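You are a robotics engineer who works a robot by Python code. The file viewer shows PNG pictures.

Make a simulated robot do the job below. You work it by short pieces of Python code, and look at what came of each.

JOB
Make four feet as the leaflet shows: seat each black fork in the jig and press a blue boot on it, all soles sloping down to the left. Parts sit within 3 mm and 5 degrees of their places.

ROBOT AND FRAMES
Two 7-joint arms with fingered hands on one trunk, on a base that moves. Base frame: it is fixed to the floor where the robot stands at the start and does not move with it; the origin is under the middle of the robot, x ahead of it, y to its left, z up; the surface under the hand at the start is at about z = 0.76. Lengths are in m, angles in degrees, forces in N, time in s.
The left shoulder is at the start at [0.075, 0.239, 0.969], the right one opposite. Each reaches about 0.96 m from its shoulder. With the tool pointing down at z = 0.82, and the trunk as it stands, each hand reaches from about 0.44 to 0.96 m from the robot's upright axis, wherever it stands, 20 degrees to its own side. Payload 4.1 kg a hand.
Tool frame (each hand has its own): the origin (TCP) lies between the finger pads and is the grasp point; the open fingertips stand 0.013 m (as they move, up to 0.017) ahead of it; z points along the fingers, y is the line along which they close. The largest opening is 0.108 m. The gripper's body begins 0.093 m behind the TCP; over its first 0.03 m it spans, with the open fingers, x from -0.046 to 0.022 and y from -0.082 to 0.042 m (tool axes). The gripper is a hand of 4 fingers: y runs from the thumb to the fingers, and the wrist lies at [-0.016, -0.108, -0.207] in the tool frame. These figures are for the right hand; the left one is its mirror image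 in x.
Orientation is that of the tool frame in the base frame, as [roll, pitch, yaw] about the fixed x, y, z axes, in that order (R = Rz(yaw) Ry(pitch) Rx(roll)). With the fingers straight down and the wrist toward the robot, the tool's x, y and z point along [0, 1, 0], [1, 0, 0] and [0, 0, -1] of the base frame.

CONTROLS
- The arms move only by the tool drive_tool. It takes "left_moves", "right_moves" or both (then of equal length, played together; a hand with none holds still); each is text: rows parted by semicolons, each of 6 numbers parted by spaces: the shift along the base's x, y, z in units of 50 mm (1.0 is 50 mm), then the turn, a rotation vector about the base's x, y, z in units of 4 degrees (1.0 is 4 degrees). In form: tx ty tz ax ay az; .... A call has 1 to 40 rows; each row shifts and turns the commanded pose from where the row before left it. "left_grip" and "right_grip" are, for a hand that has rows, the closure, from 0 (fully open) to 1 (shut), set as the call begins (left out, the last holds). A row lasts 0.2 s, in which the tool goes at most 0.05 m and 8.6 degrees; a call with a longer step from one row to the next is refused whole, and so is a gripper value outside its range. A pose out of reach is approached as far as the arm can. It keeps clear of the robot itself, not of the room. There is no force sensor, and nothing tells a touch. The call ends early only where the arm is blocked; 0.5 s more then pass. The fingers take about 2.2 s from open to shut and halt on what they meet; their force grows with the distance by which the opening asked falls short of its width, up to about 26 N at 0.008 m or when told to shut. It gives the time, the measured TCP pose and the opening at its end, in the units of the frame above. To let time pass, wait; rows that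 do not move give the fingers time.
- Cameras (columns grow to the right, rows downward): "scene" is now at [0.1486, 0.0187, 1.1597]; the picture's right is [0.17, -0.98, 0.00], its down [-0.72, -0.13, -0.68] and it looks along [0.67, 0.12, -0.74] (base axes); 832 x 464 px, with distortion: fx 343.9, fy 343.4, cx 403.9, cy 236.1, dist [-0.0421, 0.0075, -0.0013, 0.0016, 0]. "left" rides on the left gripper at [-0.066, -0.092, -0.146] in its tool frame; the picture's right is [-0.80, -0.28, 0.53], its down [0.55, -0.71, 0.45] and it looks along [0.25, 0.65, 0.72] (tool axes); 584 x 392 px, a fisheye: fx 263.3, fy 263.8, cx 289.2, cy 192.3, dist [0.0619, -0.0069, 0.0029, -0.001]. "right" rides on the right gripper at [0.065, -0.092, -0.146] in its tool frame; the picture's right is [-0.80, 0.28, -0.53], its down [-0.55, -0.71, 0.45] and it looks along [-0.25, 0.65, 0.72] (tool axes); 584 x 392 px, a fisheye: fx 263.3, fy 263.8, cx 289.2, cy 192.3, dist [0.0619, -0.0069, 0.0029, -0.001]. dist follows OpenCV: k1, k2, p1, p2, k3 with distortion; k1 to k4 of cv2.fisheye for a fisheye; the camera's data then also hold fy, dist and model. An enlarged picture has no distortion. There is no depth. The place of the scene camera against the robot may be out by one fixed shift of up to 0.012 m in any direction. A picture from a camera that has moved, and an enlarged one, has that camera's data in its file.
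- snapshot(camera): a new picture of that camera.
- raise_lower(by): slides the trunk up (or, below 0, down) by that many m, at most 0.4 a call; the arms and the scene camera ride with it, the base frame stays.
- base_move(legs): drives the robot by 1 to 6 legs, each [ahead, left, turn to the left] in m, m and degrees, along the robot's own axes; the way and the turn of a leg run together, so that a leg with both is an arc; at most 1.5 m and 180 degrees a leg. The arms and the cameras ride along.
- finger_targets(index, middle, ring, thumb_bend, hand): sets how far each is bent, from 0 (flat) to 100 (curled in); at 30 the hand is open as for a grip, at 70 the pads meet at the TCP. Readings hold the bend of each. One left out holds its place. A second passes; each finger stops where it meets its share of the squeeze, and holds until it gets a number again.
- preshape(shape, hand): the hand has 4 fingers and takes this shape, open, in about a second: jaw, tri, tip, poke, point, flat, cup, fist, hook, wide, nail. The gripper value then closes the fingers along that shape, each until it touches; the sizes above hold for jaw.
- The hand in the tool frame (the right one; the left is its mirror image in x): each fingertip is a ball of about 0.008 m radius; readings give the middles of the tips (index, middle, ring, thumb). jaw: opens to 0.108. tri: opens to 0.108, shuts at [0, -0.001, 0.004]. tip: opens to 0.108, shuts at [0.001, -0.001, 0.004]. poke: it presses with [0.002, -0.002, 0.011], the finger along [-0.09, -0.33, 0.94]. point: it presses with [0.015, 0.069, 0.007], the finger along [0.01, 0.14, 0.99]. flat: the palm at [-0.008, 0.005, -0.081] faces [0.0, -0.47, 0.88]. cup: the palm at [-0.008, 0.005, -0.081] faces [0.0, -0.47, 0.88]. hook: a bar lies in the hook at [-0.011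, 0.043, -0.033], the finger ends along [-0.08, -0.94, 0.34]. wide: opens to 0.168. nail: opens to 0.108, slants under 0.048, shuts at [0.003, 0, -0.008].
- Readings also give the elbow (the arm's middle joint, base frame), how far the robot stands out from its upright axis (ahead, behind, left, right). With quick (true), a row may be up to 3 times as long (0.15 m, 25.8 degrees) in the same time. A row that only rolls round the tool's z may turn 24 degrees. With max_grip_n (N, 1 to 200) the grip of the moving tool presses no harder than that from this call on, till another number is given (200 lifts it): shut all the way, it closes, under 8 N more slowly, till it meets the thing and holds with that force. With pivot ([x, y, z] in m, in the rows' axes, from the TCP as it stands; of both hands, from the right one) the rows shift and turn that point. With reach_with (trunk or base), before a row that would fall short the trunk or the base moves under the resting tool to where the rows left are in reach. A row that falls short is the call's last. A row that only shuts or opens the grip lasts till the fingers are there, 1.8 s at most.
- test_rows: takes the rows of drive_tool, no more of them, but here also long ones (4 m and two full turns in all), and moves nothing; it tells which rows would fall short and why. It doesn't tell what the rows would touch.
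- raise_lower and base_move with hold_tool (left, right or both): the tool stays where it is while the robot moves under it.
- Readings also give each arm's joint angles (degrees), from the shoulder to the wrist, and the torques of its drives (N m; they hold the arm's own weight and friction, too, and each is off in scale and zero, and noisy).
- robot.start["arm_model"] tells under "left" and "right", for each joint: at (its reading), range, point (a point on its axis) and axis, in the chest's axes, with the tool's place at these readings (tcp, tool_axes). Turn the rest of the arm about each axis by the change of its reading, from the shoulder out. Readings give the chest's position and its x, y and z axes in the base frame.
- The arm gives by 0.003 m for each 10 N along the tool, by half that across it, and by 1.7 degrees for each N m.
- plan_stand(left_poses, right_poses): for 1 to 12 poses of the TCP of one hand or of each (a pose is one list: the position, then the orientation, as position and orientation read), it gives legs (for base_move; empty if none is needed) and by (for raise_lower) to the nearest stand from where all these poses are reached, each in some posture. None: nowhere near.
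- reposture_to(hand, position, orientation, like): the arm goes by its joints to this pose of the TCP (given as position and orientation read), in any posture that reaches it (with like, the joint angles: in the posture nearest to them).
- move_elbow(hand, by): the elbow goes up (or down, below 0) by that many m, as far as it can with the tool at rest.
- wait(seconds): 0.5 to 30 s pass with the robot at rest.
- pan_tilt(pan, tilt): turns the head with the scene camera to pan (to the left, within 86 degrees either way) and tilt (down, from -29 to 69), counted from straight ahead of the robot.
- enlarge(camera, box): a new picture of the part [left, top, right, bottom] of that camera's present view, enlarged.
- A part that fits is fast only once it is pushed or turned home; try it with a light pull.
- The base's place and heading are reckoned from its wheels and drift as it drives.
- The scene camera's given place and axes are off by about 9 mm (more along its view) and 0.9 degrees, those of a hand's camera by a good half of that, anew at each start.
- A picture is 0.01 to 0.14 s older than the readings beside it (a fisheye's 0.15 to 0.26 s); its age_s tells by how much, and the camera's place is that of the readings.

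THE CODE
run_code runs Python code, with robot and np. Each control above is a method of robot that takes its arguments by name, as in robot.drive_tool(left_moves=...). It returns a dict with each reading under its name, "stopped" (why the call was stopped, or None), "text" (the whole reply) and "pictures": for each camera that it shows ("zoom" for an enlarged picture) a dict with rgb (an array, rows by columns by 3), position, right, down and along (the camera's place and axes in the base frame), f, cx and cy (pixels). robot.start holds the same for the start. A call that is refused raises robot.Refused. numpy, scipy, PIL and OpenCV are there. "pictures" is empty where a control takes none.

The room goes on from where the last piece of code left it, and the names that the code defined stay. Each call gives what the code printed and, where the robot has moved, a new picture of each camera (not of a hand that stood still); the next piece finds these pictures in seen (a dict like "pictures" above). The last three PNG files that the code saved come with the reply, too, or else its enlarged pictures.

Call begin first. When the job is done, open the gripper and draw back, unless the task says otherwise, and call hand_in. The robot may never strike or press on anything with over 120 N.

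Request:
begin()

```text
The code runs in /workdir/runs/start0.
t: 0.0
left_position: [0.4598, 0.514, 1.0925]
left_orientation: [-179.9, 0.1, 90.1]
left_width: 0.1078
left_shape: jaw
left_bend: [30.0, 30.0, 30.0, 30.0]
left_fingertips: [[-0.009, 0.0608, 0.0037], [0.0098, 0.0622, 0.004], [0.0282, 0.0623, 0.0005], [0.0066, -0.0614, 0.002]]
left_joint angles: [14.7, 101.6, 32.7, 110.4, 101.3, -95.8, 29.9]
left_joint torques: [4.58, 13.2, 8.47, -2.18, -0.91, 0.6, -0.03]
left_elbow: [0.1057, 0.6079, 1.0675]
right_position: [0.516, -0.0245, 0.9942]
right_orientation: [-179.9, 0.1, 90.0]
right_width: 0.1077
right_shape: jaw
right_bend: [30.0, 30.0, 30.0, 30.0]
right_fingertips: [[0.0094, 0.0612, 0.0041], [-0.0095, 0.061, 0.0044], [-0.028, 0.0624, 0.0006], [-0.0073, -0.0603, 0.0018]]
right_joint angles: [103.9, 48.0, -57.3, 107.5, -100.3, 101.3, -100.5]
right_joint torques: [21.29, 3.43, 5.64, -1.67, 0.11, -0.22, -0.26]
right_elbow: [0.4205, -0.3698, 1.1387]
trunk travel left (down, up): [-0.475, 0.465]
robot x, y, heading: [-0.0008, -0.001, 0.1]
stands out: [0.598, 0.289, 0.684, 0.435]
chest position: [0.0019, 0.0016, 0.9685]
chest axes: [[1.0, 0.0, -0.0032], [0.0, 1.0, -0.0017], [0.0032, 0.0017, 1.0]]
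head pan, tilt: [10.0, 47.1]
at 0 s; pictures: scene, right, left
```

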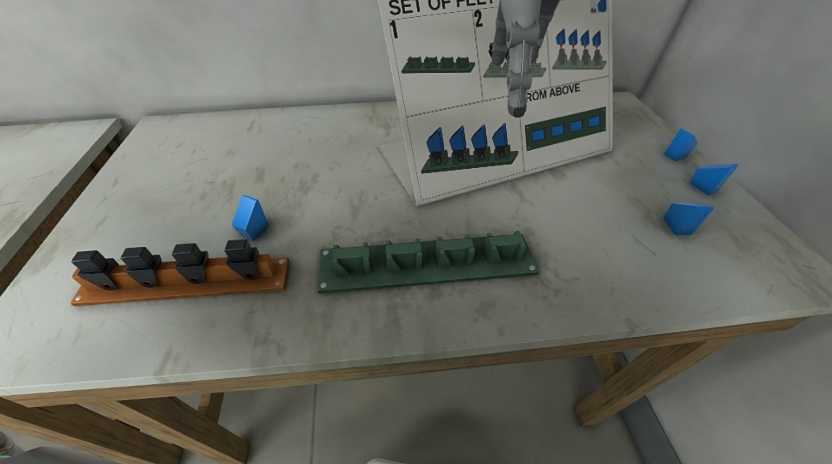

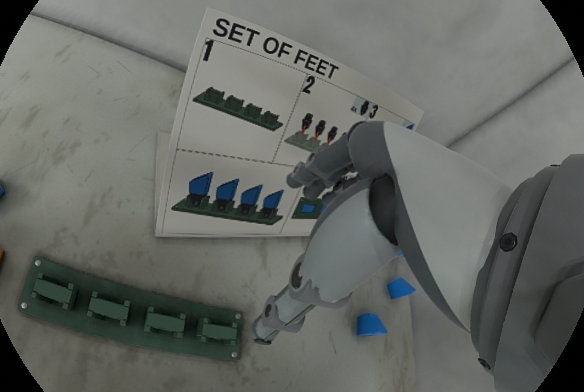

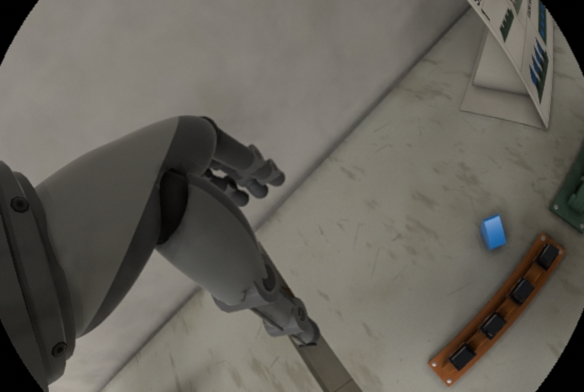

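```python
import numpy as np, cv2
from PIL import Image
print(robot.start.keys())
for k,v in robot.start['pictures'].items():
    print(k,{a:b for a,b in v.items() if a!='rgb'})
print(robot.start['arm_model'])
def save(p,n):
    Image.fromarray(np.asarray(p['rgb']).astype(np.uint8)).save(n)
r=robot.enlarge(camera='scene',box=[380,0,640,210]); p=r['pictures']['zoom']; print({a:b for a,b in p.items() if a!='rgb'}, p['rgb'].shape)
r=robot.enlarge(camera='scene',box=[60,180,300,320])
r=robot.enlarge(camera='scene',box=[305,200,555,310])
```

```text
dict_keys(['stopped', 'text', 't', 'left_position', 'left_orientation', 'left_width', 'left_shape', 'left_bend', 'left_fingertips', 'left_joint angles', 'left_joint torques', 'left_elbow', 'right_position', 'right_orientation', 'right_width', 'right_shape', 'right_bend', 'right_fingertips', 'right_joint angles', 'right_joint torques', 'right_elbow', 'trunk travel left (down, up)', 'robot x, y, heading', 'stands out', 'chest position', 'chest axes', 'head pan, tilt', 'pictures', 'arm_model'])
scene {'position': array([0.1486, 0.0187, 1.1597]), 'right': array([ 0.1742, -0.9847,  0.0011]), 'down': array([-0.724 , -0.1288, -0.6777]), 'along': array([ 0.6675,  0.1172, -0.7353]), 'f': 343.9, 'cx': 403.9, 'cy': 236.1, 'fy': 343.4, 'dist': array([-0.0421,  0.0075, -0.0013,  0.0016,  0.    ]), 'model': 'radial', 'age_s': 0.046}
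right {'position': array([0.4229, 0.0409, 1.1408]), 'right': array([ 0.2823, -0.7959,  0.5356]), 'down': array([-0.7062, -0.5503, -0.4455]), 'along': array([ 0.6493, -0.2525, -0.7174]), 'f': 263.3, 'cx': 289.2, 'cy': 192.3, 'fy': 263.8, 'dist': array([ 0.0619, -0.0069,  0.0029, -0.001 ]), 'model': 'fisheye', 'age_s': 0.22}
left {'position': array([0.3659, 0.4474, 1.2394]), 'right': array([-0.2827, -0.798 , -0.5323]), 'down': array([-0.7063,  0.5486, -0.4473]), 'along': array([ 0.649 ,  0.2495, -0.7188]), 'f': 263.3, 'cx': 289.2, 'cy': 192.3, 'fy': 263.8, 'dist': array([ 0.0619, -0.0069,  0.0029, -0.001 ]), 'model': 'fisheye', 'age_s': 0.166}
{'left': {'at': [14.74, 101.6, 32.71, 110.36, 101.29, -95.84, 29.93], 'range': [[-66.0, 170.0], [-23.0, 147.0], [-147.0, 147.0], [2.0, 144.0], [-164.0, 164.0], [-115.0, 115.0], [-172.0, 172.0]], 'point': [[0.0669, 0.164, 0.0008], [0.0725, 0.2374, 0.0016], [0.0752, 0.3498, 0.0253], [0.103, 0.6067, 0.1031], [0.177, 0.5812, 0.1807], [0.343, 0.5259, 0.3358], [0.3763, 0.526, 0.292]], 'axis': [[0.0009, -0.9548, -0.2971], [0.9663, -0.0756, 0.2459], [-0.0241, -0.9783, -0.2059], [0.7378, 0.1215, -0.664], [-0.6241, 0.4977, -0.6023], [-0.3967, -0.866, -0.3045], [-0.6061, -0.002, 0.7954]], 'slides': [False, False, False, False, False, False, False], 'tcp': [0.4523, 0.5102, 0.1293], 'tool_axes': [[-0.0002, 1.0, 0.0023], [1.0, 0.0002, 0.0054], [0.0054, 0.0023, -1.0]]}, 'right': {'at': [103.91, 47.98, -57.27, 107.45, -100.26, 101.27, -100.55], 'range': [[-66.0, 170.0], [-23.0, 147.0], [-147.0, 147.0], [2.0, 144.0], [-164.0, 164.0], [-115.0, 115.0], [-172.0, 172.0]], 'point': [[0.0669, -0.1673, 0.0002], [0.088, -0.2329, 0.026], [0.1836, -0.2822, 0.0662], [0.4159, -0.3694, 0.1724], [0.4461, -0.2723, 0.2148], [0.4005, -0.0439, 0.2357], [0.4339, -0.0439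, 0.1919]], 'axis': [[-0.0009, -0.9558, 0.2939], [0.2433, -0.2853, -0.927], [0.8327, -0.4286, 0.3505], [-0.4736, -0.2235, 0.8519], [0.0239, 0.9637, 0.266], [-0.782, 0.1838, -0.5955], [0.6061, 0.0017, -0.7954]], 'slides': [False, False, False, False, False, False, False], 'tcp': [0.5099, -0.0273, 0.0293], 'tool_axes': [[-0.0004, 1.0, 0.0018], [1.0, 0.0004, 0.0054], [0.0054, 0.0018, -1.0]]}}
{'position': array([0.1486, 0.0187, 1.1597]), 'right': array([ 0.1742, -0.9847,  0.0011]), 'down': array([-0.724 , -0.1288, -0.6777]), 'along': array([ 0.6675,  0.1172, -0.7353]), 'f': 729.2, 'cx': 184.4, 'cy': 516.1, 'age_s': 0.046} (461, 832, 3)
at 0 s; pictures: 002_zoom.png, 003_zoom.png, 004_zoom.png
```

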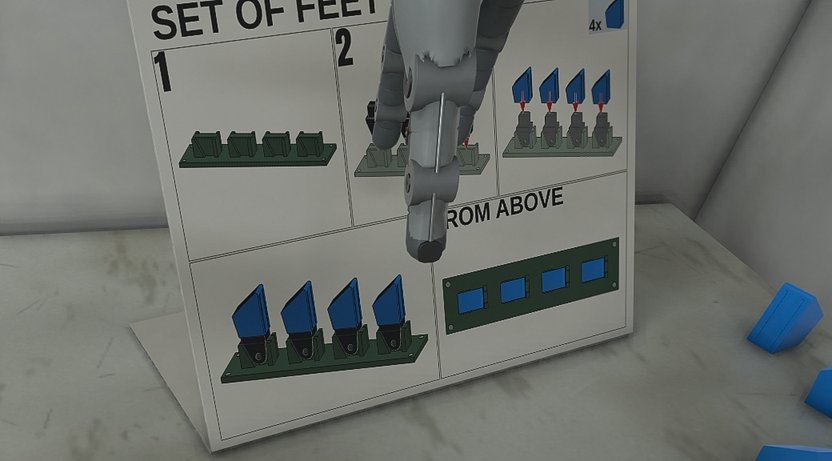

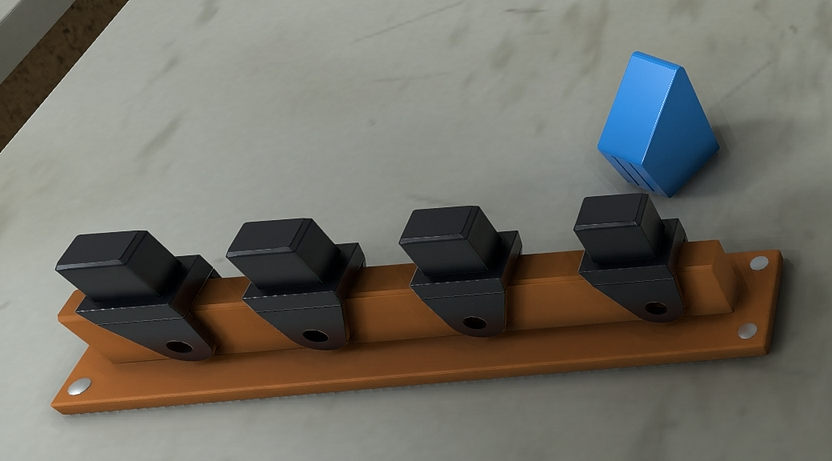

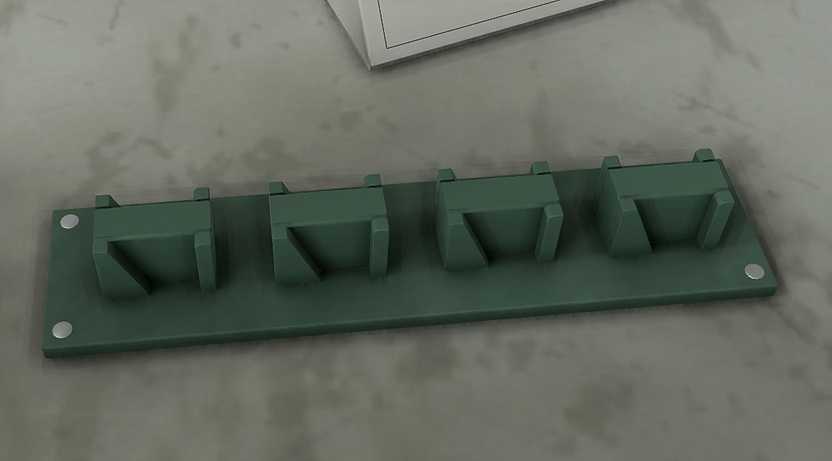

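```python
r=robot.enlarge(camera='scene',box=[405,100,535,185])
r=robot.enlarge(camera='scene',box=[630,115,780,245])
r=robot.enlarge(camera='scene',box=[215,185,305,290])
```

```text
at 0 s; pictures: 005_zoom.png, 006_zoom.png, 007_zoom.png
```

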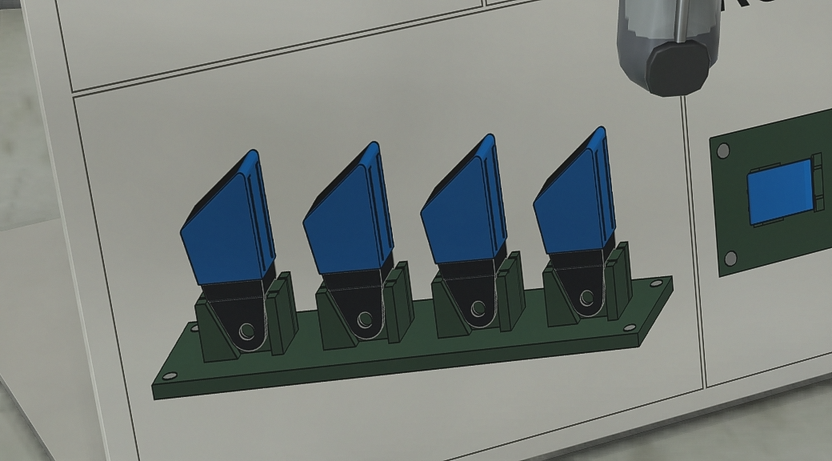

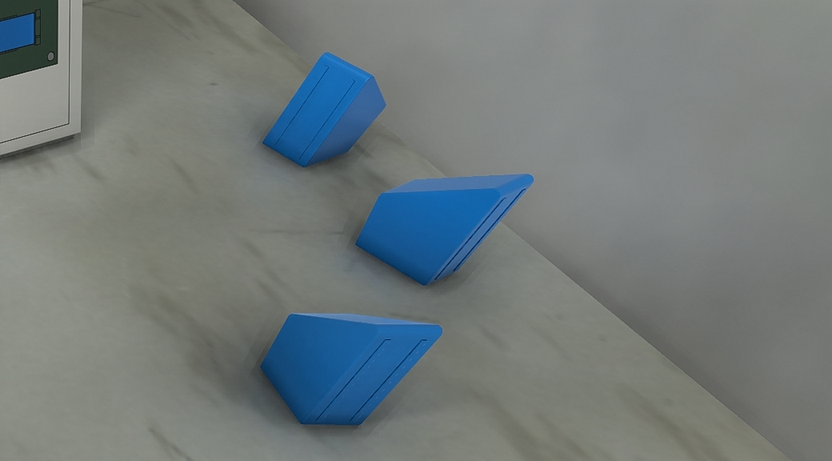

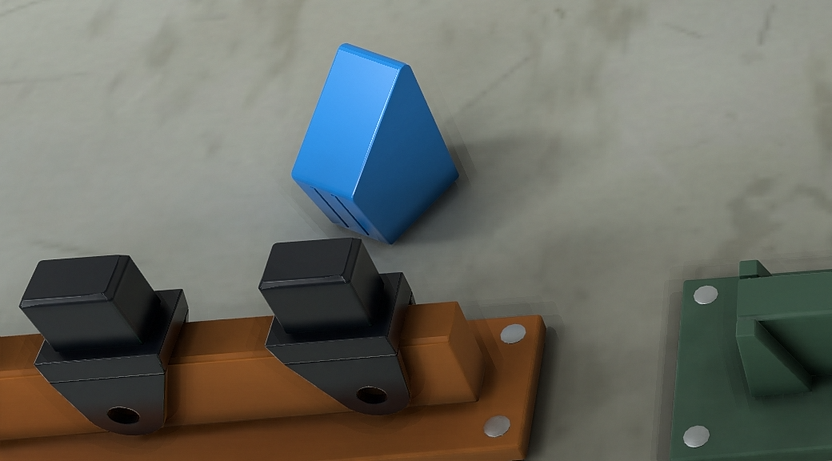

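```python
from scipy.spatial.transform import Rotation as Rot
from scipy.optimize import least_squares
import pickle, json
np.set_printoptions(precision=4,suppress=True,linewidth=160)
def camR(p): return np.array([p['right'],p['down'],p['along']]).T
def Kof(p): return np.array([[p['f'],0,p['cx']],[0,p.get('fy',p['f']),p['cy']],[0,0,1.]])
def unproj(p,uv):
    uv=np.asarray(uv,float).reshape(-1,1,2); K=Kof(p)
    m=p.get('model')
    if m=='fisheye': n=cv2.fisheye.undistortPoints(uv,K,np.asarray(p['dist'],float))
    elif m=='radial': n=cv2.undistortPointsIter(uv,K,np.asarray(p['dist'],float),None,None,(3,50,1e-9))
    else: n=cv2.undistortPoints(uv,K,None)
    n=n.reshape(-1,2); d=np.c_[n,np.ones(len(n))]
    return d/np.linalg.norm(d,axis=1)[:,None]
def rays(p,uv): return unproj(p,uv)@camR(p).T
def onz(p,uv,z):
    d=rays(p,uv); o=np.asarray(p['position']); return o+d*((z-o[2])/d[:,2])[:,None]
def projc(p,Xc):
    m=p.get('model'); K=Kof(p); Xc=np.asarray(Xc,float).reshape(-1,3)
    if m=='fisheye':
        r=np.hypot(Xc[:,0],Xc[:,1])+1e-12; th=np.arctan2(r,Xc[:,2]); k=p['dist']
        td=th*(1+k[0]*th**2+k[1]*th**4+k[2]*th**6+k[3]*th**8)
        return np.c_[K[0,0]*td*Xc[:,0]/r+K[0,2],K[1,1]*td*Xc[:,1]/r+K[1,2]]
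    return cv2.projectPoints(Xc,np.zeros(3),np.zeros(3),K,np.asarray(p['dist'],float) if m=='radial' else None)[0].reshape(-1,2)
def proj(p,X): return projc(p,(np.asarray(X,float).reshape(-1,3)-p['position'])@camR(p))
S=robot.start['pictures']['scene']
print('jig screws',onz(S,[[325,253],[323,285],[532,267]],0.768))
print('rack screws',onz(S,[[77,298],[280,283],[282,261]],0.768))
print('boots',onz(S,[[255,232],[676,155],[704,188],[680,228]],0.76))
print('leaflet',onz(S,[[417,205],[612,152],[378,146]],0.76))
print('table',onz(S,[[0,390],[830,313],[148,115],[628,92]],0.76))
Rr=robot.start['pictures']['right']; L=robot.start['pictures']['left']
print(onz(Rr,[[38,262],[24,305],[234,354],[238,316]],0.768))
print(onz(L,[[434,364],[450,381],[545,238],[561,251]],0.768))
```

```text
jig screws [[ 0.4499  0.1906  0.768 ]
 [ 0.3945  0.1747  0.768 ]
 [ 0.4767 -0.1106  0.768 ]]
rack screws [[0.3109 0.5028 0.768 ]
 [0.3869 0.2347 0.768 ]
 [0.4241 0.2479 0.768 ]]
boots [[ 0.478   0.3204  0.76  ]
 [ 0.8362 -0.4347  0.76  ]
 [ 0.7296 -0.4487  0.76  ]
 [ 0.6087 -0.3636  0.76  ]]
leaflet [[ 0.5873  0.0729  0.76  ]
 [ 0.8214 -0.3021  0.76  ]
 [ 0.7546  0.1805  0.76  ]]
table [[ 0.188   0.5029  0.76  ]
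 [ 0.471  -0.5132  0.76  ]
 [ 0.7966  0.7667  0.76  ]
 [ 1.1302 -0.4139  0.76  ]]
[[ 0.4267  0.1816  0.768 ]
 [ 0.3728  0.1657  0.768 ]
 [ 0.4527 -0.1031  0.768 ]
 [ 0.5056 -0.0877  0.768 ]]
[[0.3254 0.495  0.768 ]
 [0.2893 0.484  0.768 ]
 [0.3961 0.2357 0.768 ]
 [0.3625 0.2268 0.768 ]]
at 0 s; pictures: none, as the robot has not moved
```

```python
ST={'r':robot.start}
def upd(r):
    if 'left_position' in r or 'right_position' in r:
        d=dict(ST['r']); d.update(r); ST['r']=d
    if r.get('stopped'): print('STOPPED:',r['stopped'])
    return r
def pos(h): return np.array(ST['r'][h+'_position'],float)
def rot(h): return Rot.from_euler('xyz',ST['r'][h+'_orientation'],degrees=True)
def down(yaw): return Rot.from_euler('xyz',[180,0,90+yaw],degrees=True)   # yaw = heading of thumb->fingers line
def mkrows(p0,R0,p1,R1,step=0.04,astep=7.5,n=None):
    dp=np.asarray(p1,float)-p0; rv=(R1*R0.inv()).as_rotvec(degrees=True)
    if n is None: n=int(max(1,np.ceil(np.linalg.norm(dp)/step),np.ceil(np.linalg.norm(rv)/astep)))
    return [np.r_[dp/n/0.05,rv/n/4]]*n
def txt(rows): return '; '.join(' '.join('%.5f'%v for v in r) for r in rows)
def show(h):
    r=ST['r']; print(h,'t',r['t'],'pos',pos(h),'ori',r[h+'_orientation'],'w',r[h+'_width'],'J',r[h+'_joint angles'],'elb',r[h+'_elbow'])
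def goto(h,p=None,R=None,step=0.04,astep=7.5,grip=None,quiet=False,**kw):
    p0,R0=pos(h),rot(h)
    rows=mkrows(p0,R0,p0 if p is None else p,R0 if R is None else R,step,astep)
    while rows:
        a={h+'_moves':txt(rows[:40])}; rows=rows[40:]
        if grip is not None: a[h+'_grip']=grip
        r=upd(robot.drive_tool(**a,**kw))
        if r.get('stopped'): break
    if not quiet: show(h)
    return r
def test(h,wps):
    p0,R0=pos(h),rot(h); rows=[]
    for p,R in wps:
        rows+=mkrows(p0,R0,p,R,n=1); p0,R0=np.asarray(p,float),R
    r=robot.test_rows(**{h+'_moves':txt(rows)}); return r['text']
print(test('right',[([0.50,-0.28,1.0],down(0))]))
r=goto('right',[0.50,-0.28,1.0],down(0))
print(r['text'])
r=robot.enlarge(camera='scene',box=[380,0,640,110])
r=robot.enlarge(camera='scene',box=[470,0,620,90])
r=robot.enlarge(camera='scene',box=[510,80,630,170])
```

```text
every row is in reach
right fingertips at the last pose, as now bent (base frame): [[0.56, -0.271, 0.997], [0.561, -0.29, 0.997], [0.561, -0.308, 1.001], [0.438, -0.288, 0.998]]
right t 2.0 pos [ 0.4975 -0.2822  1.0038] ori [-179.9, 0.1, 90.1] w 0.1077 J [88.4, 90.4, -50.2, 116.1, -88.5, 87.1, -130.6] elb [0.2255, -0.573, 1.1129]
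t: 2.0
left_position: [0.46, 0.5137, 1.0922]
left_orientation: [-179.8, 0.1, 90.1]
left_width: 0.1078
left_shape: jaw
left_bend: [30.0, 30.0, 30.0, 30.0]
left_fingertips: [[-0.009, 0.0608, 0.0037], [0.0098, 0.0622, 0.004], [0.0282, 0.0623, 0.0005], [0.0066, -0.0614, 0.002]]
left_joint angles: [14.7, 101.6, 32.5, 110.2, 101.4, -95.7, 29.8]
left_joint torques: [4.96, 13.2, 9.12, -1.77, -0.98, 0.56, -0.02]
left_elbow: [0.1057, 0.6079, 1.0675]
right_position: [0.4975, -0.2822, 1.0038]
right_orientation: [-179.9, 0.1, 90.1]
right_width: 0.1077
right_shape: jaw
right_bend: [30.0, 30.0, 30.0, 30.0]
right_fingertips: [[0.0094, 0.0612, 0.0041], [-0.0095, 0.061, 0.0044], [-0.028, 0.0624, 0.0006], [-0.0073, -0.0603, 0.0018]]
right_joint angles: [88.4, 90.4, -50.2, 116.1, -88.5, 87.1, -130.6]
right_joint torques: [14.21, 2.28, 4.88, -3.18, 0.15, -0.59, -0.3]
right_elbow: [0.2255, -0.573, 1.1129]
right joints allow a turn about the tool's z of: [320.0, -30.0]
trunk travel left (down, up): [-0.475, 0.465]
robot x, y, heading: [-0.0008, -0.001, 0.1]
stands out: [0.58, 0.289, 0.683, 0.644]
chest position: [0.0024, -0.0001, 0.9683]
chest axes: [[1.0, 0.0, -0.0028], [0.0, 1.0, -0.0009], [0.0028, 0.0009, 1.0]]
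head pan, tilt: [10.0, 47.1]
at 2 s; pictures: scene, right, 010_zoom.png, 011_zoom.png, 012_zoom.png
```

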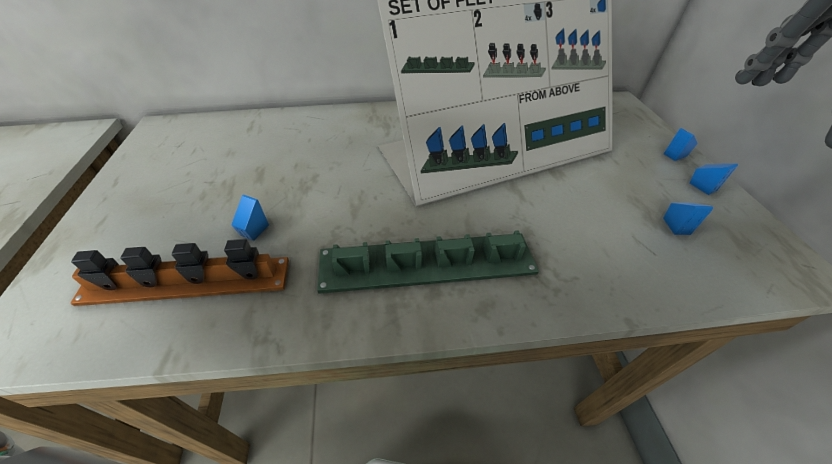

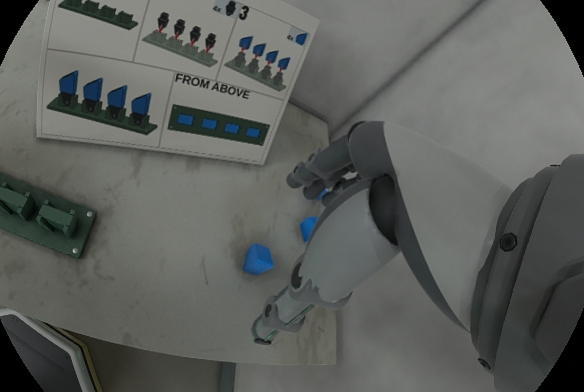

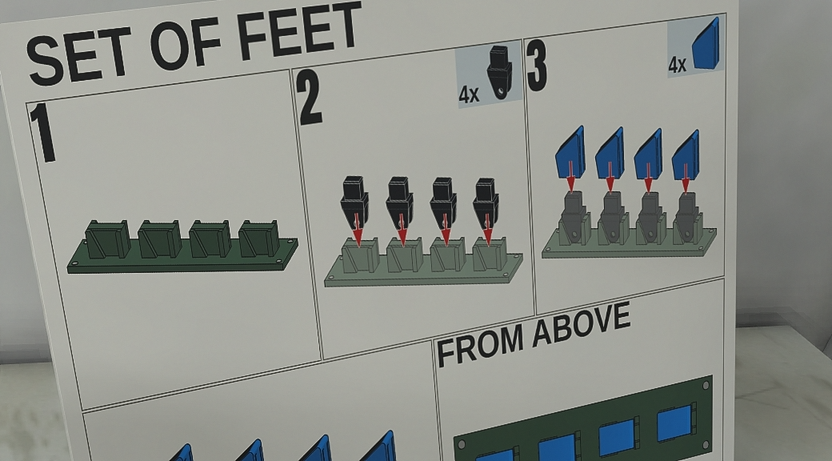

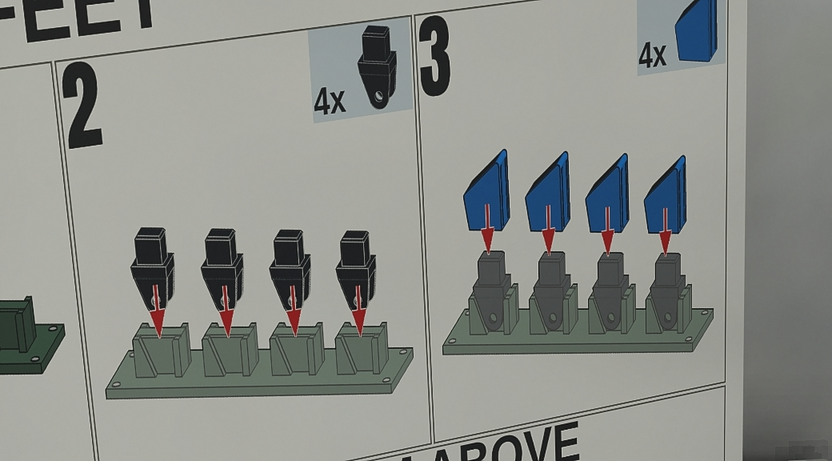

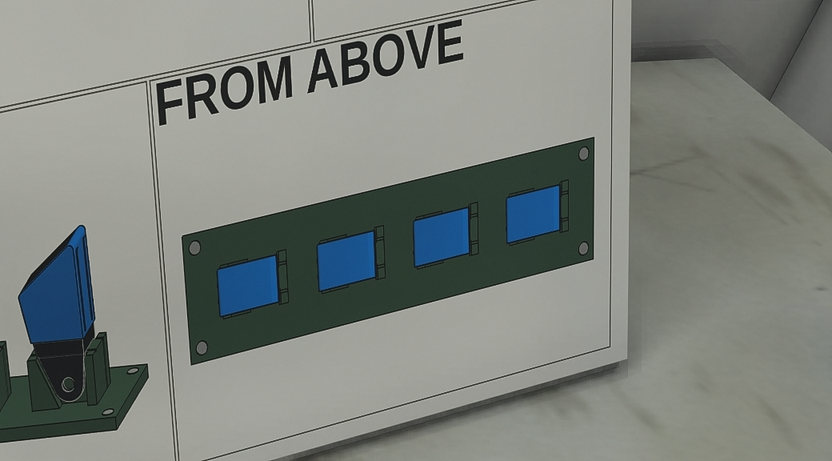

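```python
import time,os
print(os.cpu_count())
r=upd(robot.wait(seconds=1)); show('right')
Y=15.6
for h,pts in (('left',[[0.32,0.46,0.83],[0.38,0.27,0.83],[0.418,0.14,0.83],[0.473,-0.05,0.83],[0.473,-0.05,0.92],[0.418,0.14,0.92]]),('right',[[0.418,0.14,0.84],[0.473,-0.05,0.84],[0.418,0.14,0.93],[0.83,-0.43,0.8],[0.61,-0.36,0.8]])):
    for p in pts:
        print(h,p,test(h,[(p,down(Y))]).split('\n')[:-1])
```

```text
2
right t 3.0 pos [ 0.4978 -0.2826  1.0043] ori [-179.9, 0.1, 90.0] w 0.1077 J [88.4, 90.3, -50.3, 116.0, -88.6, 87.2, -130.7] elb [0.2276, -0.5729, 1.1111]
left [0.32, 0.46, 0.83] ['left hand would fall short: row 1 (row 1: joint 4 at its end (1 is at the shoulder); short by 0.107 m and 5.0 degrees; another posture of the arm reaches the last pose; with reach_with the robot looks for a place from which the rows are in reach)']
left [0.38, 0.27, 0.83] ['left hand would fall short: row 1 (row 1: joint 4 at its end (1 is at the shoulder); short by 0.18 m and 8.0 degrees; another posture of the arm reaches the last pose; with reach_with the robot looks for a place from which the rows are in reach)']
left [0.418, 0.14, 0.83] ['left hand would fall short: row 1 (row 1: joint 4 at its end (1 is at the shoulder); short by 0.236 m and 8.0 degrees; another posture of the arm reaches the last pose; with reach_with the robot looks for a place from which the rows are in reach)']
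left [0.473, -0.05, 0.83] ['left hand would fall short: row 1 (row 1: joint 2, 4 at its end (1 is at the shoulder); short by 0.206 m and 5.0 degrees; another posture of the arm reaches the last pose; with reach_with the robot looks for a place from which the rows are in reach)']
left [0.473, -0.05, 0.92] ['left hand would fall short: row 1 (row 1: joint 2 at its end (1 is at the shoulder); short by 0.186 m and 5.0 degrees; another posture of the arm reaches the last pose; with reach_with the robot looks for a place from which the rows are in reach)']
left [0.418, 0.14, 0.92] ['left hand would fall short: row 1 (row 1: joint 4 at its end (1 is at the shoulder); short by 0.166 m and 6.0 degrees; another posture of the arm reaches the last pose; with reach_with the robot looks for a place from which the rows are in reach)']
right [0.418, 0.14, 0.84] ['every row is in reach']
right [0.473, -0.05, 0.84] ['every row is in reach']
right [0.418, 0.14, 0.93] ['every row is in reach']
right [0.83, -0.43, 0.8] ['right hand would fall short: row 1 (row 1: joint 7 at its end (1 is at the shoulder); short by 0.135 m and 5.0 degrees; another posture of the arm reaches the last pose; with reach_with the robot looks for a place from which the rows are in reach)']
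right [0.61, -0.36, 0.8] ['every row is in reach']
at 3 s; pictures: scene
```

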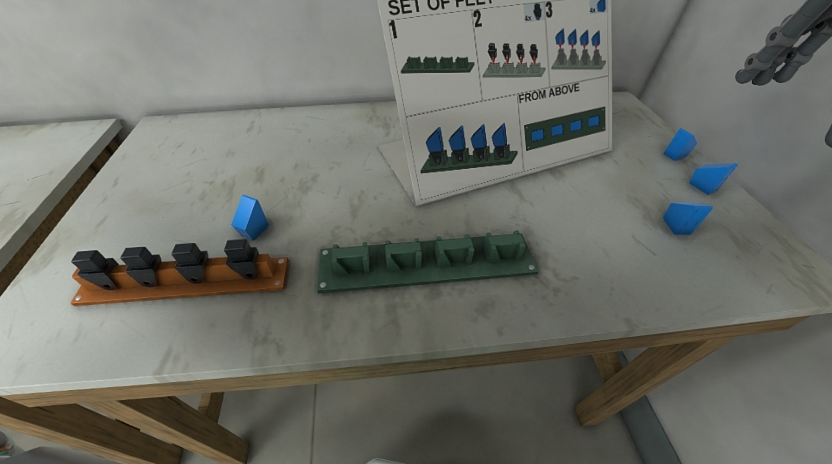

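```python
AM=robot.start['arm_model']
def fk_chest(h,q):
    m=AM[h]; R=np.eye(3); t=np.zeros(3); pts=[]
    for i in range(7):
        a=np.array(m['axis'][i]); a=a/np.linalg.norm(a); p=np.array(m['point'][i])
        pts.append(R@p+t)
        Ri=Rot.from_rotvec(a*np.radians(q[i]-m['at'][i])).as_matrix()
        t=t+R@(p-Ri@p); R=R@Ri
    return R@np.array(m['tcp'])+t, R@np.array(m['tool_axes']).T, np.array(pts)
def chest():
    r=ST['r']; return np.array(r['chest position']), np.array(r['chest axes']).T
def fk(h,q,ch=None):
    c,C=ch or chest(); p,R,pts=fk_chest(h,q); return c+C@p, C@R, c+pts@C.T
for h in ('left','right'):
    p,R,pts=fk(h,ST['r'][h+'_joint angles']); print(p,pos(h),Rot.from_matrix(R).as_euler('xyz',degrees=True),pts[3])
def ik(h,p,R,q0,ch=None,w=0.02):
    rg=np.array(AM[h]['range']); mid=rg.mean(1); half=(rg[:,1]-rg[:,0])/2; Rm=R.as_matrix()
    def f(q):
        pp,RR,_=fk(h,q,ch); return np.r_[(pp-p)*10,Rot.from_matrix(RR@Rm.T).as_rotvec()*3,w*((q-mid)/half)**3]
    s=least_squares(f,np.clip(q0,rg[:,0]+.1,rg[:,1]-.1),bounds=(rg[:,0],rg[:,1]),x_scale=30,max_nfev=60)
    q=s.x; return q,np.linalg.norm(s.fun[:6]),np.min(np.minimum(q-rg[:,0],rg[:,1]-q)),fk(h,q,ch)[2][3]
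qR=np.array([103.9,48,-57.3,107.5,-100.3,101.3,-100.5]); qL=qR*np.array([1,1,-1,1,-1,-1,-1])
for zc in (0.97,1.1,1.2):
  for X in (0.5,0.6):
    ch=(np.array([0,0,zc]),np.eye(3))
    for Yy in (-0.1,0.1,0.45):
        q,e,m,el=ik('left',np.array([X,Yy,0.83]),down(0),qL,ch); print(zc,X,Yy,q.round(0),round(e,3),round(m),el.round(2))
```

```text
[0.4552 0.5108 1.0956] [0.4586 0.5127 1.0923] [179.9364  -0.0445  90.0308] [0.1055 0.6064 1.0708]
[ 0.4947 -0.2856  1.0044] [ 0.4978 -0.2826  1.0043] [-179.9728    0.069    89.9748] [ 0.2258 -0.5736  1.1101]
0.97 0.5 -0.1 [113.  30. -94. 127.  68. -80. 125.] 0.0 17 [0.44 0.23 1.16]
0.97 0.5 0.1 [  63.   45.  -50.  144.   52. -115.   92.] 0.05 0 [0.41 0.43 0.89]
0.97 0.5 0.45 [-12.  99.  13. 133.  70. -58.  50.] 0.0 11 [0.08 0.62 1.04]
0.97 0.6 -0.1 [104.  30. -90. 111.  64. -80. 108.] 0.0 33 [0.46 0.25 1.1 ]
0.97 0.6 0.1 [ 88.  57. -80. 129.  57. -82.  95.] 0.0 15 [0.4  0.45 1.05]
0.97 0.6 0.45 [ 36.  89. -30. 119.  69. -65.  45.] 0.0 25 [0.18 0.61 0.99]
1.1 0.5 -0.1 [ 94.  23. -99. 123.  49. -86. 128.] 0.0 21 [0.47 0.23 1.15]
1.1 0.5 0.1 [ 67.  52. -84. 142.  32. -93. 106.] 0.001 2 [0.39 0.46 1.05]
1.1 0.5 0.45 [ -3.  87. -13. 131.  47. -54.  54.] 0.0 13 [0.09 0.62 1.07]
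1.1 0.6 -0.1 [ 89.  24. -94. 107.  48. -80. 111.] 0.0 35 [0.47 0.25 1.12]
1.1 0.6 0.1 [ 63.  49. -73. 125.  36. -86.  90.] 0.0 19 [0.4  0.44 1.02]
1.1 0.6 0.45 [ 19.  72. -22. 116.  51. -66.  41.] 0.0 28 [0.18 0.59 0.99]
1.2 0.5 -0.1 [ 76.  19. -99. 115.  33. -91. 121.] 0.0 24 [0.46 0.24 1.12]
1.2 0.5 0.1 [ 38.  41. -70. 131.  12. -95.  85.] 0.0 13 [0.31 0.44 0.98]
1.2 0.5 0.45 [ -5.  65. -14. 124.  36. -60.  41.] 0.0 20 [0.07 0.58 1.03]
1.2 0.6 -0.1 [ 67.  18. -85.  98.  29. -86. 100.] 0.0 29 [0.44 0.25 1.06]
1.2 0.6 0.1 [ 45.  39. -66. 116.  20. -85.  80.] 0.0 28 [0.35 0.42 1.  ]
1.2 0.6 0.45 [ 14.  63. -25. 109.  40. -59.  38.] 0.0 35 [0.17 0.57 1.03]
at 3 s; pictures: none, as the robot has not moved
```

```python
print(onz(S,[[620,358],[660,463]],0.0), onz(S,[[628,92],[830,305]],0.76))
ims=[]
for pan,tilt in ((-85,45),(85,45)):
    r=upd(robot.pan_tilt(pan=pan,tilt=tilt)); 
    p=r['pictures'].get('scene') or robot.snapshot(camera='scene')['pictures']['scene']
    save(p,f'look{pan}.png'); ims.append(p)
r=upd(robot.pan_tilt(pan=0,tilt=47))
```

```text
[[ 0.7594 -0.6434  0.    ]
 [ 0.443  -0.6868  0.    ]] [[ 1.1302 -0.4139  0.76  ]
 [ 0.4851 -0.5217  0.76  ]]
at 10 s; pictures: scene, look-85.png, look85.png
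```

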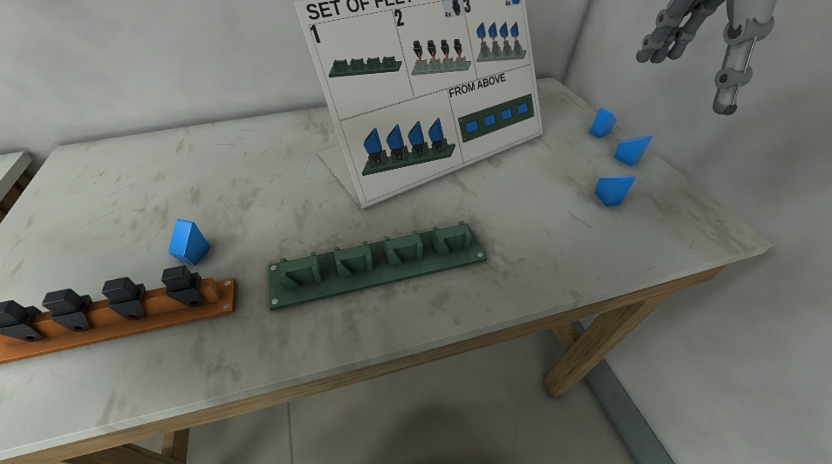

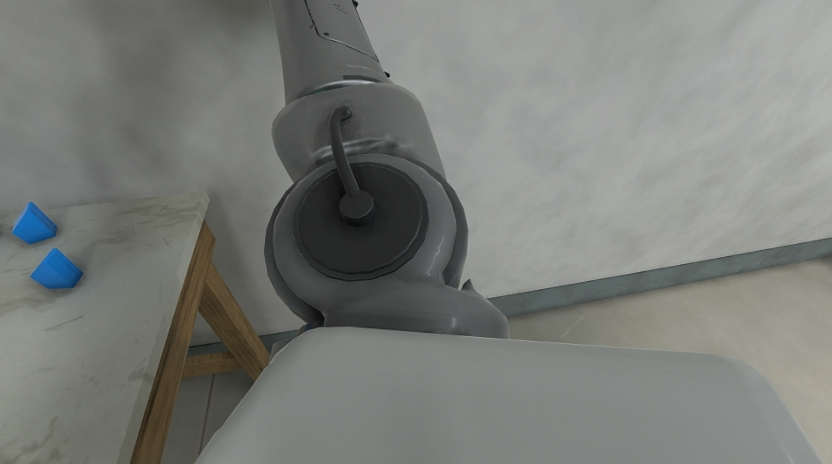

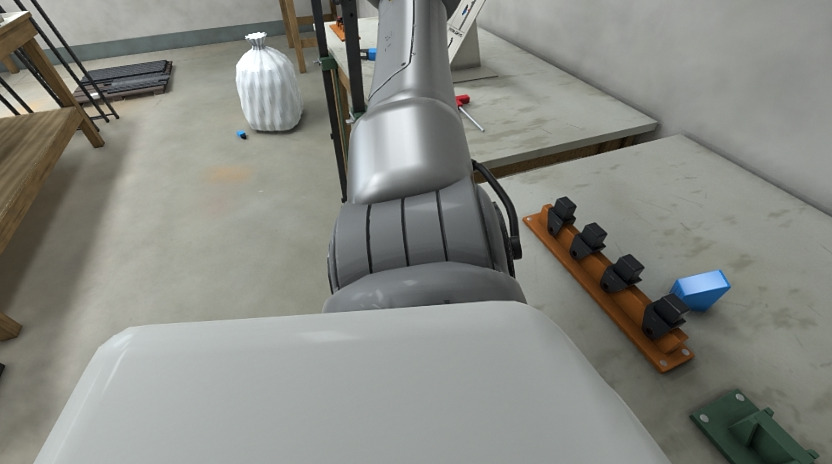

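```python
print('wall base',onz(ims[0],[[500,314],[650,288],[830,256],[200,355]],0.0))
print('table corner',onz(ims[0],[[207,192],[10,207],[133,460]],0.76))
print('bench behind',onz(ims[1],[[80,112],[0,250],[33,15]],0.76),onz(ims[1],[[80,112],[0,250]],0.45), onz(ims[1],[[100,147],[15,337]],0))
print('left table',onz(ims[1],[[660,125],[480,168],[680,135]],0.76))
print(r['text'])
```

```text
wall base [[-0.2533 -0.8585  0.    ]
 [-0.9043 -1.037   0.    ]
 [-1.8583 -1.2967  0.    ]
 [ 0.8392 -0.585   0.    ]]
table corner [[ 0.4846 -0.5852  0.76  ]
 [ 0.8491 -0.509   0.76  ]
 [ 0.3451 -0.1493  0.76  ]]
bench behind [[-0.7548  1.0642  0.76  ]
 [-0.5828  0.5276  0.76  ]
 [-1.7704  2.3775  0.76  ]] [[-1.3822  1.8058  0.45  ]
 [-1.0781  0.8569  0.45  ]] [[-1.8155  2.2903  0.    ]
 [-1.3827  0.8411  0.    ]]
left table [[0.7719 0.833  0.76  ]
 [0.271  0.6836 0.76  ]
 [0.7903 0.7814 0.76  ]]
t: 10.1
left_position: [0.4586, 0.5127, 1.0923]
left_orientation: [-179.9, 0.1, 90.1]
left_width: 0.1078
left_shape: jaw
left_bend: [30.0, 30.0, 30.0, 30.0]
left_fingertips: [[-0.009, 0.0608, 0.0037], [0.0098, 0.0622, 0.004], [0.0282, 0.0623, 0.0005], [0.0066, -0.0614, 0.002]]
left_joint angles: [14.7, 101.6, 32.6, 110.2, 101.3, -95.8, 29.8]
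left_joint torques: [4.84, 13.47, 8.46, -1.81, -0.89, 0.61, -0.03]
left_elbow: [0.1057, 0.6079, 1.0675]
right_position: [0.4978, -0.2826, 1.0043]
right_orientation: [-179.9, 0.1, 90.0]
right_width: 0.1077
right_shape: jaw
right_bend: [30.0, 30.0, 30.0, 30.0]
right_fingertips: [[0.0094, 0.0612, 0.0041], [-0.0095, 0.061, 0.0044], [-0.028, 0.0624, 0.0006], [-0.0073, -0.0603, 0.0018]]
right_joint angles: [88.4, 90.3, -50.3, 116.0, -88.6, 87.2, -130.7]
right_joint torques: [13.3, 2.38, 4.98, -3.06, 0.26, -0.68, -0.29]
right_elbow: [0.2276, -0.5729, 1.1111]
trunk travel left (down, up): [-0.475, 0.465]
robot x, y, heading: [-0.0008, -0.001, 0.1]
stands out: [0.58, 0.289, 0.683, 0.644]
chest position: [0.0022, -0.0004, 0.9683]
chest axes: [[1.0, 0.0, -0.0026], [0.0, 1.0, -0.0005], [0.0026, 0.0005, 1.0]]
head pan, tilt: [0.1, 47.1]
at 10 s; pictures: none, as the robot has not moved
```

```python
r=upd(robot.base_move(legs=[[-0.05,0.01,0],[0,0,15.3],[-0.10,-0.02,0]])); print(r['text'])
r=upd(robot.raise_lower(by=0.10)); 
r=upd(robot.pan_tilt(pan=0,tilt=45));print(r['text'])
```

```text
t: 13.4
left_position: [0.1701, 0.5774, 1.0922]
left_orientation: [-179.9, 0.1, 104.7]
left_width: 0.1078
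left_shape: jaw
left_bend: [30.0, 30.0, 30.0, 30.0]
left_fingertips: [[-0.009, 0.0608, 0.0037], [0.0098, 0.0622, 0.004], [0.0282, 0.0623, 0.0005], [0.0066, -0.0614, 0.002]]
left_joint angles: [14.7, 101.6, 32.6, 110.2, 101.4, -95.7, 29.8]
left_joint torques: [4.74, 13.35, 9.22, -2.2, -0.93, 0.56, -0.03]
left_elbow: [-0.1945, 0.5784, 1.0695]
right_position: [0.4095, -0.1838, 1.004]
right_orientation: [-179.8, 0.1, 104.7]
right_width: 0.1077
right_shape: jaw
right_bend: [30.0, 30.0, 30.0, 30.0]
right_fingertips: [[0.0094, 0.0612, 0.0041], [-0.0095, 0.061, 0.0044], [-0.028, 0.0624, 0.0006], [-0.0073, -0.0603, 0.0018]]
right_joint angles: [88.4, 90.2, -50.3, 116.0, -88.6, 87.2, -130.7]
right_joint torques: [14.12, 3.12, 5.55, -2.66, 0.47, -0.64, -0.24]
right_elbow: [0.222, -0.5321, 1.1099]
trunk travel left (down, up): [-0.475, 0.465]
robot x, y, heading: [-0.1433, -0.0369, 14.5]
stands out: [0.581, 0.289, 0.683, 0.644]
chest position: [-0.1411, -0.0349, 0.967]
chest axes: [[0.9672, 0.254, -0.0029], [-0.254, 0.9672, -0.0006], [0.0027, 0.0013, 1.0]]
head pan, tilt: [0.1, 47.1]
t: 16.1
left_position: [0.1687, 0.5768, 1.1927]
left_orientation: [-179.9, 0.1, 104.7]
left_width: 0.1078
left_shape: jaw
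left_bend: [30.0, 30.0, 30.0, 30.0]
left_fingertips: [[-0.009, 0.0608, 0.0037], [0.0098, 0.0622, 0.004], [0.0282, 0.0623, 0.0005], [0.0066, -0.0614, 0.002]]
left_joint angles: [14.2, 101.4, 33.1, 110.4, 101.2, -95.8, 29.9]
left_joint torques: [4.76, 13.58, 8.47, -2.19, -0.9, 0.62, -0.02]
left_elbow: [-0.1979, 0.5757, 1.1702]
right_position: [0.4102, -0.1837, 1.104]
right_orientation: [-179.8, 0.1, 104.7]
right_width: 0.1077
right_shape: jaw
right_bend: [30.0, 30.0, 30.0, 30.0]
right_fingertips: [[0.0094, 0.0612, 0.0041], [-0.0095, 0.061, 0.0044], [-0.028, 0.0624, 0.0006], [-0.0073, -0.0603, 0.0018]]
right_joint angles: [87.9, 90.2, -49.8, 116.1, -88.8, 87.2, -130.6]
right_joint torques: [13.9, 2.24, 4.82, -2.92, 0.24, -0.73, -0.29]
right_elbow: [0.2187, -0.5311, 1.2111]
trunk travel left (down, up): [-0.575, 0.365]
robot x, y, heading: [-0.1432, -0.0369, 14.5]
stands out: [0.581, 0.289, 0.683, 0.644]
chest position: [-0.1409, -0.0352, 1.0696]
chest axes: [[0.9672, 0.254, -0.0026], [-0.254, 0.9672, -0.0005], [0.0024, 0.0012, 1.0]]
head pan, tilt: [0.1, 45.0]
at 16 s; pictures: scene, right, left
```

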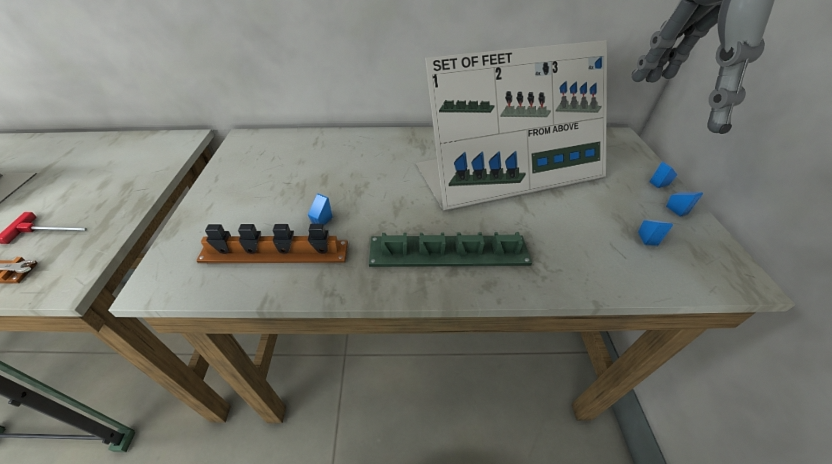

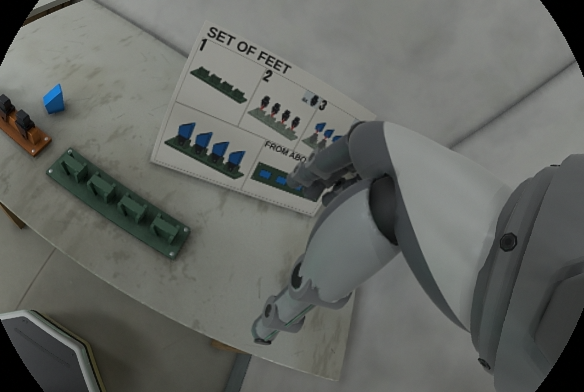

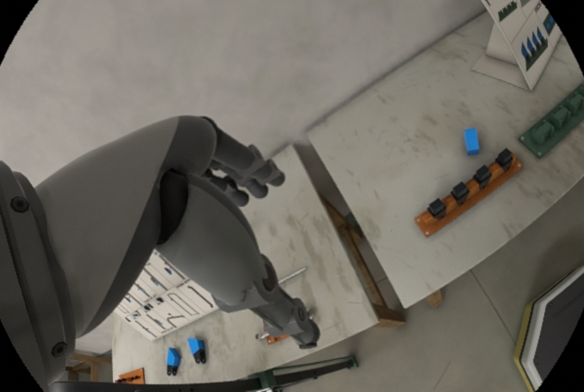

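```python
TH=15.0
def Tm(): return Rot.from_euler('z',TH,degrees=True)
def B(p): return Tm().apply(np.asarray(p,float))
def Tt(p): return Tm().inv().apply(np.asarray(p,float))
def ori(yaw=0,rx=0,ry=0): return Tm()*Rot.from_euler('xy',[rx,ry],degrees=True)*down(yaw)
S=seen['scene']
print(Tt(onz(S,[[375,238],[373,261],[527,260],[522,237]],0.772)))
print(Tt(onz(S,[[202,258],[342,257],[344,242]],0.772)))
print('leaflet',Tt(onz(S,[[444,210],[606,177]],0.76)))
print('boots',Tt(onz(S,[[320,219],[660,184],[678,210],[650,241]],0.76)))
print(test('left',[(B([0.44,0.30,1.0]),ori())]))
r=goto('left',B([0.44,0.30,1.0]),ori())
t0=time.time()
r=robot.enlarge(camera='left',box=[300,150,420,230]); p=r['pictures']['zoom']; print({a:b for a,b in p.items() if a!='rgb'}, p['rgb'].shape,time.time()-t0)
print({a:b for a,b in robot.snapshot(camera='left')['pictures']['left'].items() if a!='rgb'})
```

```text
[[ 0.4891  0.0582  0.772 ]
 [ 0.4281  0.0586  0.772 ]
 [ 0.4293 -0.2335  0.772 ]
 [ 0.4909 -0.239   0.772 ]]
[[0.4354 0.3902 0.772 ]
 [0.4383 0.1185 0.772 ]
 [0.4781 0.1194 0.772 ]]
leaflet [[ 0.5887 -0.0902  0.76  ]
 [ 0.7161 -0.5133  0.76  ]]
boots [[ 0.5596  0.1833  0.76  ]
 [ 0.6872 -0.6395  0.76  ]
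 [ 0.588  -0.6286  0.76  ]
 [ 0.4896 -0.511   0.76  ]]
every row is in reach
left fingertips at the last pose, as now bent (base frame): [[0.409, 0.41, 0.997], [0.405, 0.428, 0.997], [0.4, 0.446, 1.001], [0.287, 0.393, 0.999]]
left t 18.3 pos [0.3518 0.4027 1.0026] ori [-179.9, -0.1, 104.7] w 0.1076 J [-35.4, 139.1, 36.8, 124.7, 80.7, -40.8, 73.4] elb [-0.0712, 0.4874, 1.3206]
{'position': array([0.2787, 0.3153, 1.1493]), 'right': array([-0.0728, -0.8428, -0.5333]), 'down': array([-0.8233,  0.3526, -0.4449]), 'along': array([ 0.5631,  0.4066, -0.7195]), 'f': 1177.3, 'cx': -48.5, 'cy': 303.1, 'age_s': 0.157} (584, 584, 3) 0.860621452331543
{'position': array([0.2787, 0.3153, 1.1493]), 'right': array([-0.0728, -0.8428, -0.5333]), 'down': array([-0.8233,  0.3526, -0.4449]), 'along': array([ 0.5631,  0.4066, -0.7195]), 'f': 263.3, 'cx': 289.2, 'cy': 192.3, 'fy': 263.8, 'dist': array([ 0.0619, -0.0069,  0.0029, -0.001 ]), 'model': 'fisheye', 'age_s': 0.157}
at 18 s; pictures: scene, left, 039_zoom.png
```

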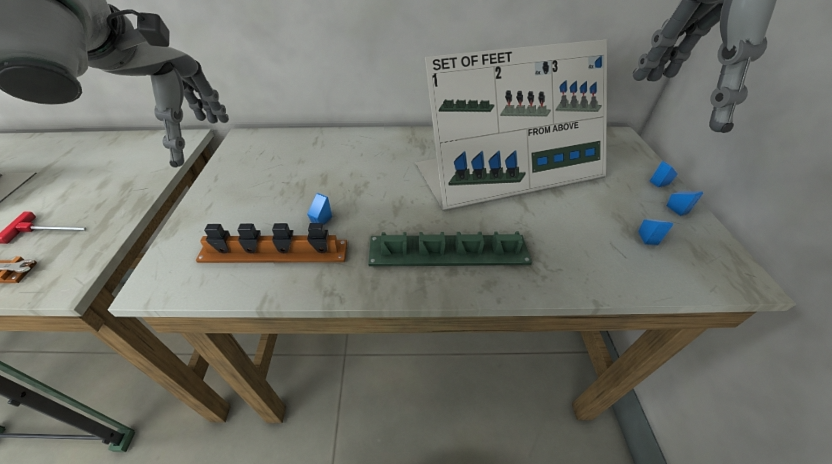

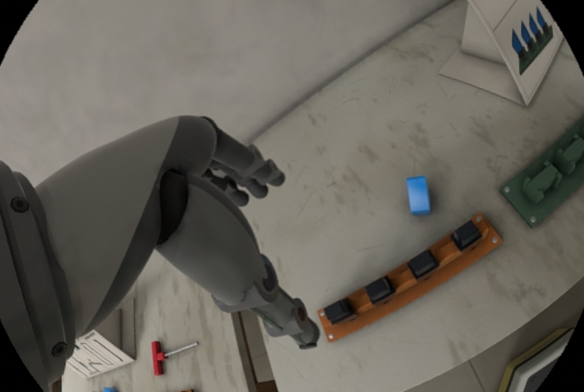

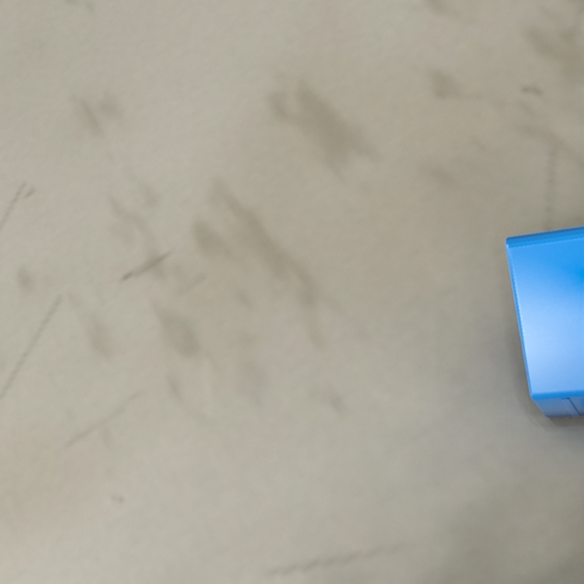

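```python
qL=np.array([45,60,-60,125,40,-80,80.])
print(ik('left',pos('left'),rot('left'),qL))
r=upd(robot.move_elbow(hand='left',by=-0.2)); show('left')
tgt=B([0.44,0.30,1.0]); print(tgt)
goto('left',tgt,ori())
r=upd(robot.wait(seconds=0.5)); show('left')
```

```text
(array([ 78.0931,  85.9745, -63.1561, 130.4454,  71.4135, -73.5392,  67.7141]), np.float64(0.00025748362529288385), np.float64(13.55457301574171), array([-0.0411,  0.579 ,  1.1686]))
left t 19.6 pos [0.3517 0.4035 1.0028] ori [-179.9, 0.0, 104.8] w 0.1076 J [-65.2, 131.0, 73.3, 123.5, 75.8, -57.5, 69.3] elb [-0.068, 0.5381, 1.2413]
[0.3474 0.4037 1.    ]
left t 20.9 pos [0.3445 0.4018 1.0001] ori [-179.9, 0.0, 105.4] w 0.1076 J [-64.8, 130.2, 72.9, 124.8, 75.3, -57.9, 70.4] elb [-0.0754, 0.5389, 1.246]
left t 21.4 pos [0.3444 0.4019 1.    ] ori [-179.8, 0.0, 105.4] w 0.1076 J [-64.8, 130.2, 72.9, 124.8, 75.3, -58.0, 70.3] elb [-0.0754, 0.5389, 1.246]
at 21 s; pictures: scene, left
```

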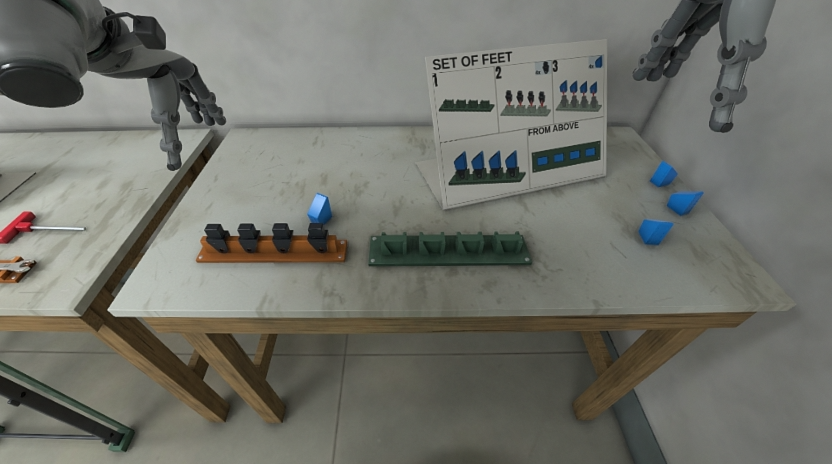

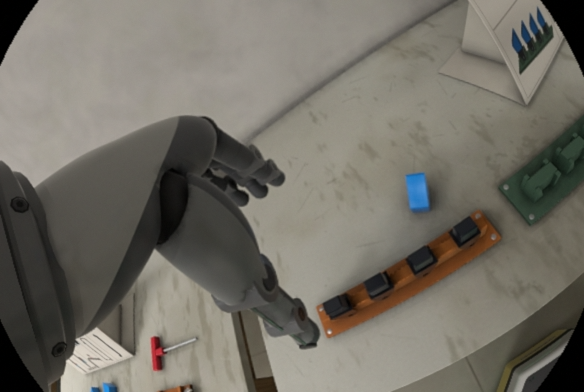

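```python
tgt=B([0.47,0.25,1.02])
q,e,m,el=ik('left',tgt,ori(),qL); print(q,e,m,el)
r=upd(robot.reposture_to(hand='left',position=list(tgt),orientation=list(ori().as_euler('xyz',degrees=True)),like=list(q))); show('left'); print(tgt)
```

```text
[ 86.6649  78.3826 -68.8182 126.0785  71.8364 -76.3054  71.5155] 0.0003716393667084006 17.921482757492484 [0.0118 0.5602 1.182 ]
left t 26.5 pos [0.3892 0.3638 1.0211] ori [-179.9, -0.3, 105.1] w 0.1076 J [84.4, 77.7, -65.8, 126.9, 71.2, -78.4, 71.9] elb [0.0125, 0.5654, 1.1762]
[0.3893 0.3631 1.02  ]
at 27 s; pictures: scene, left
```

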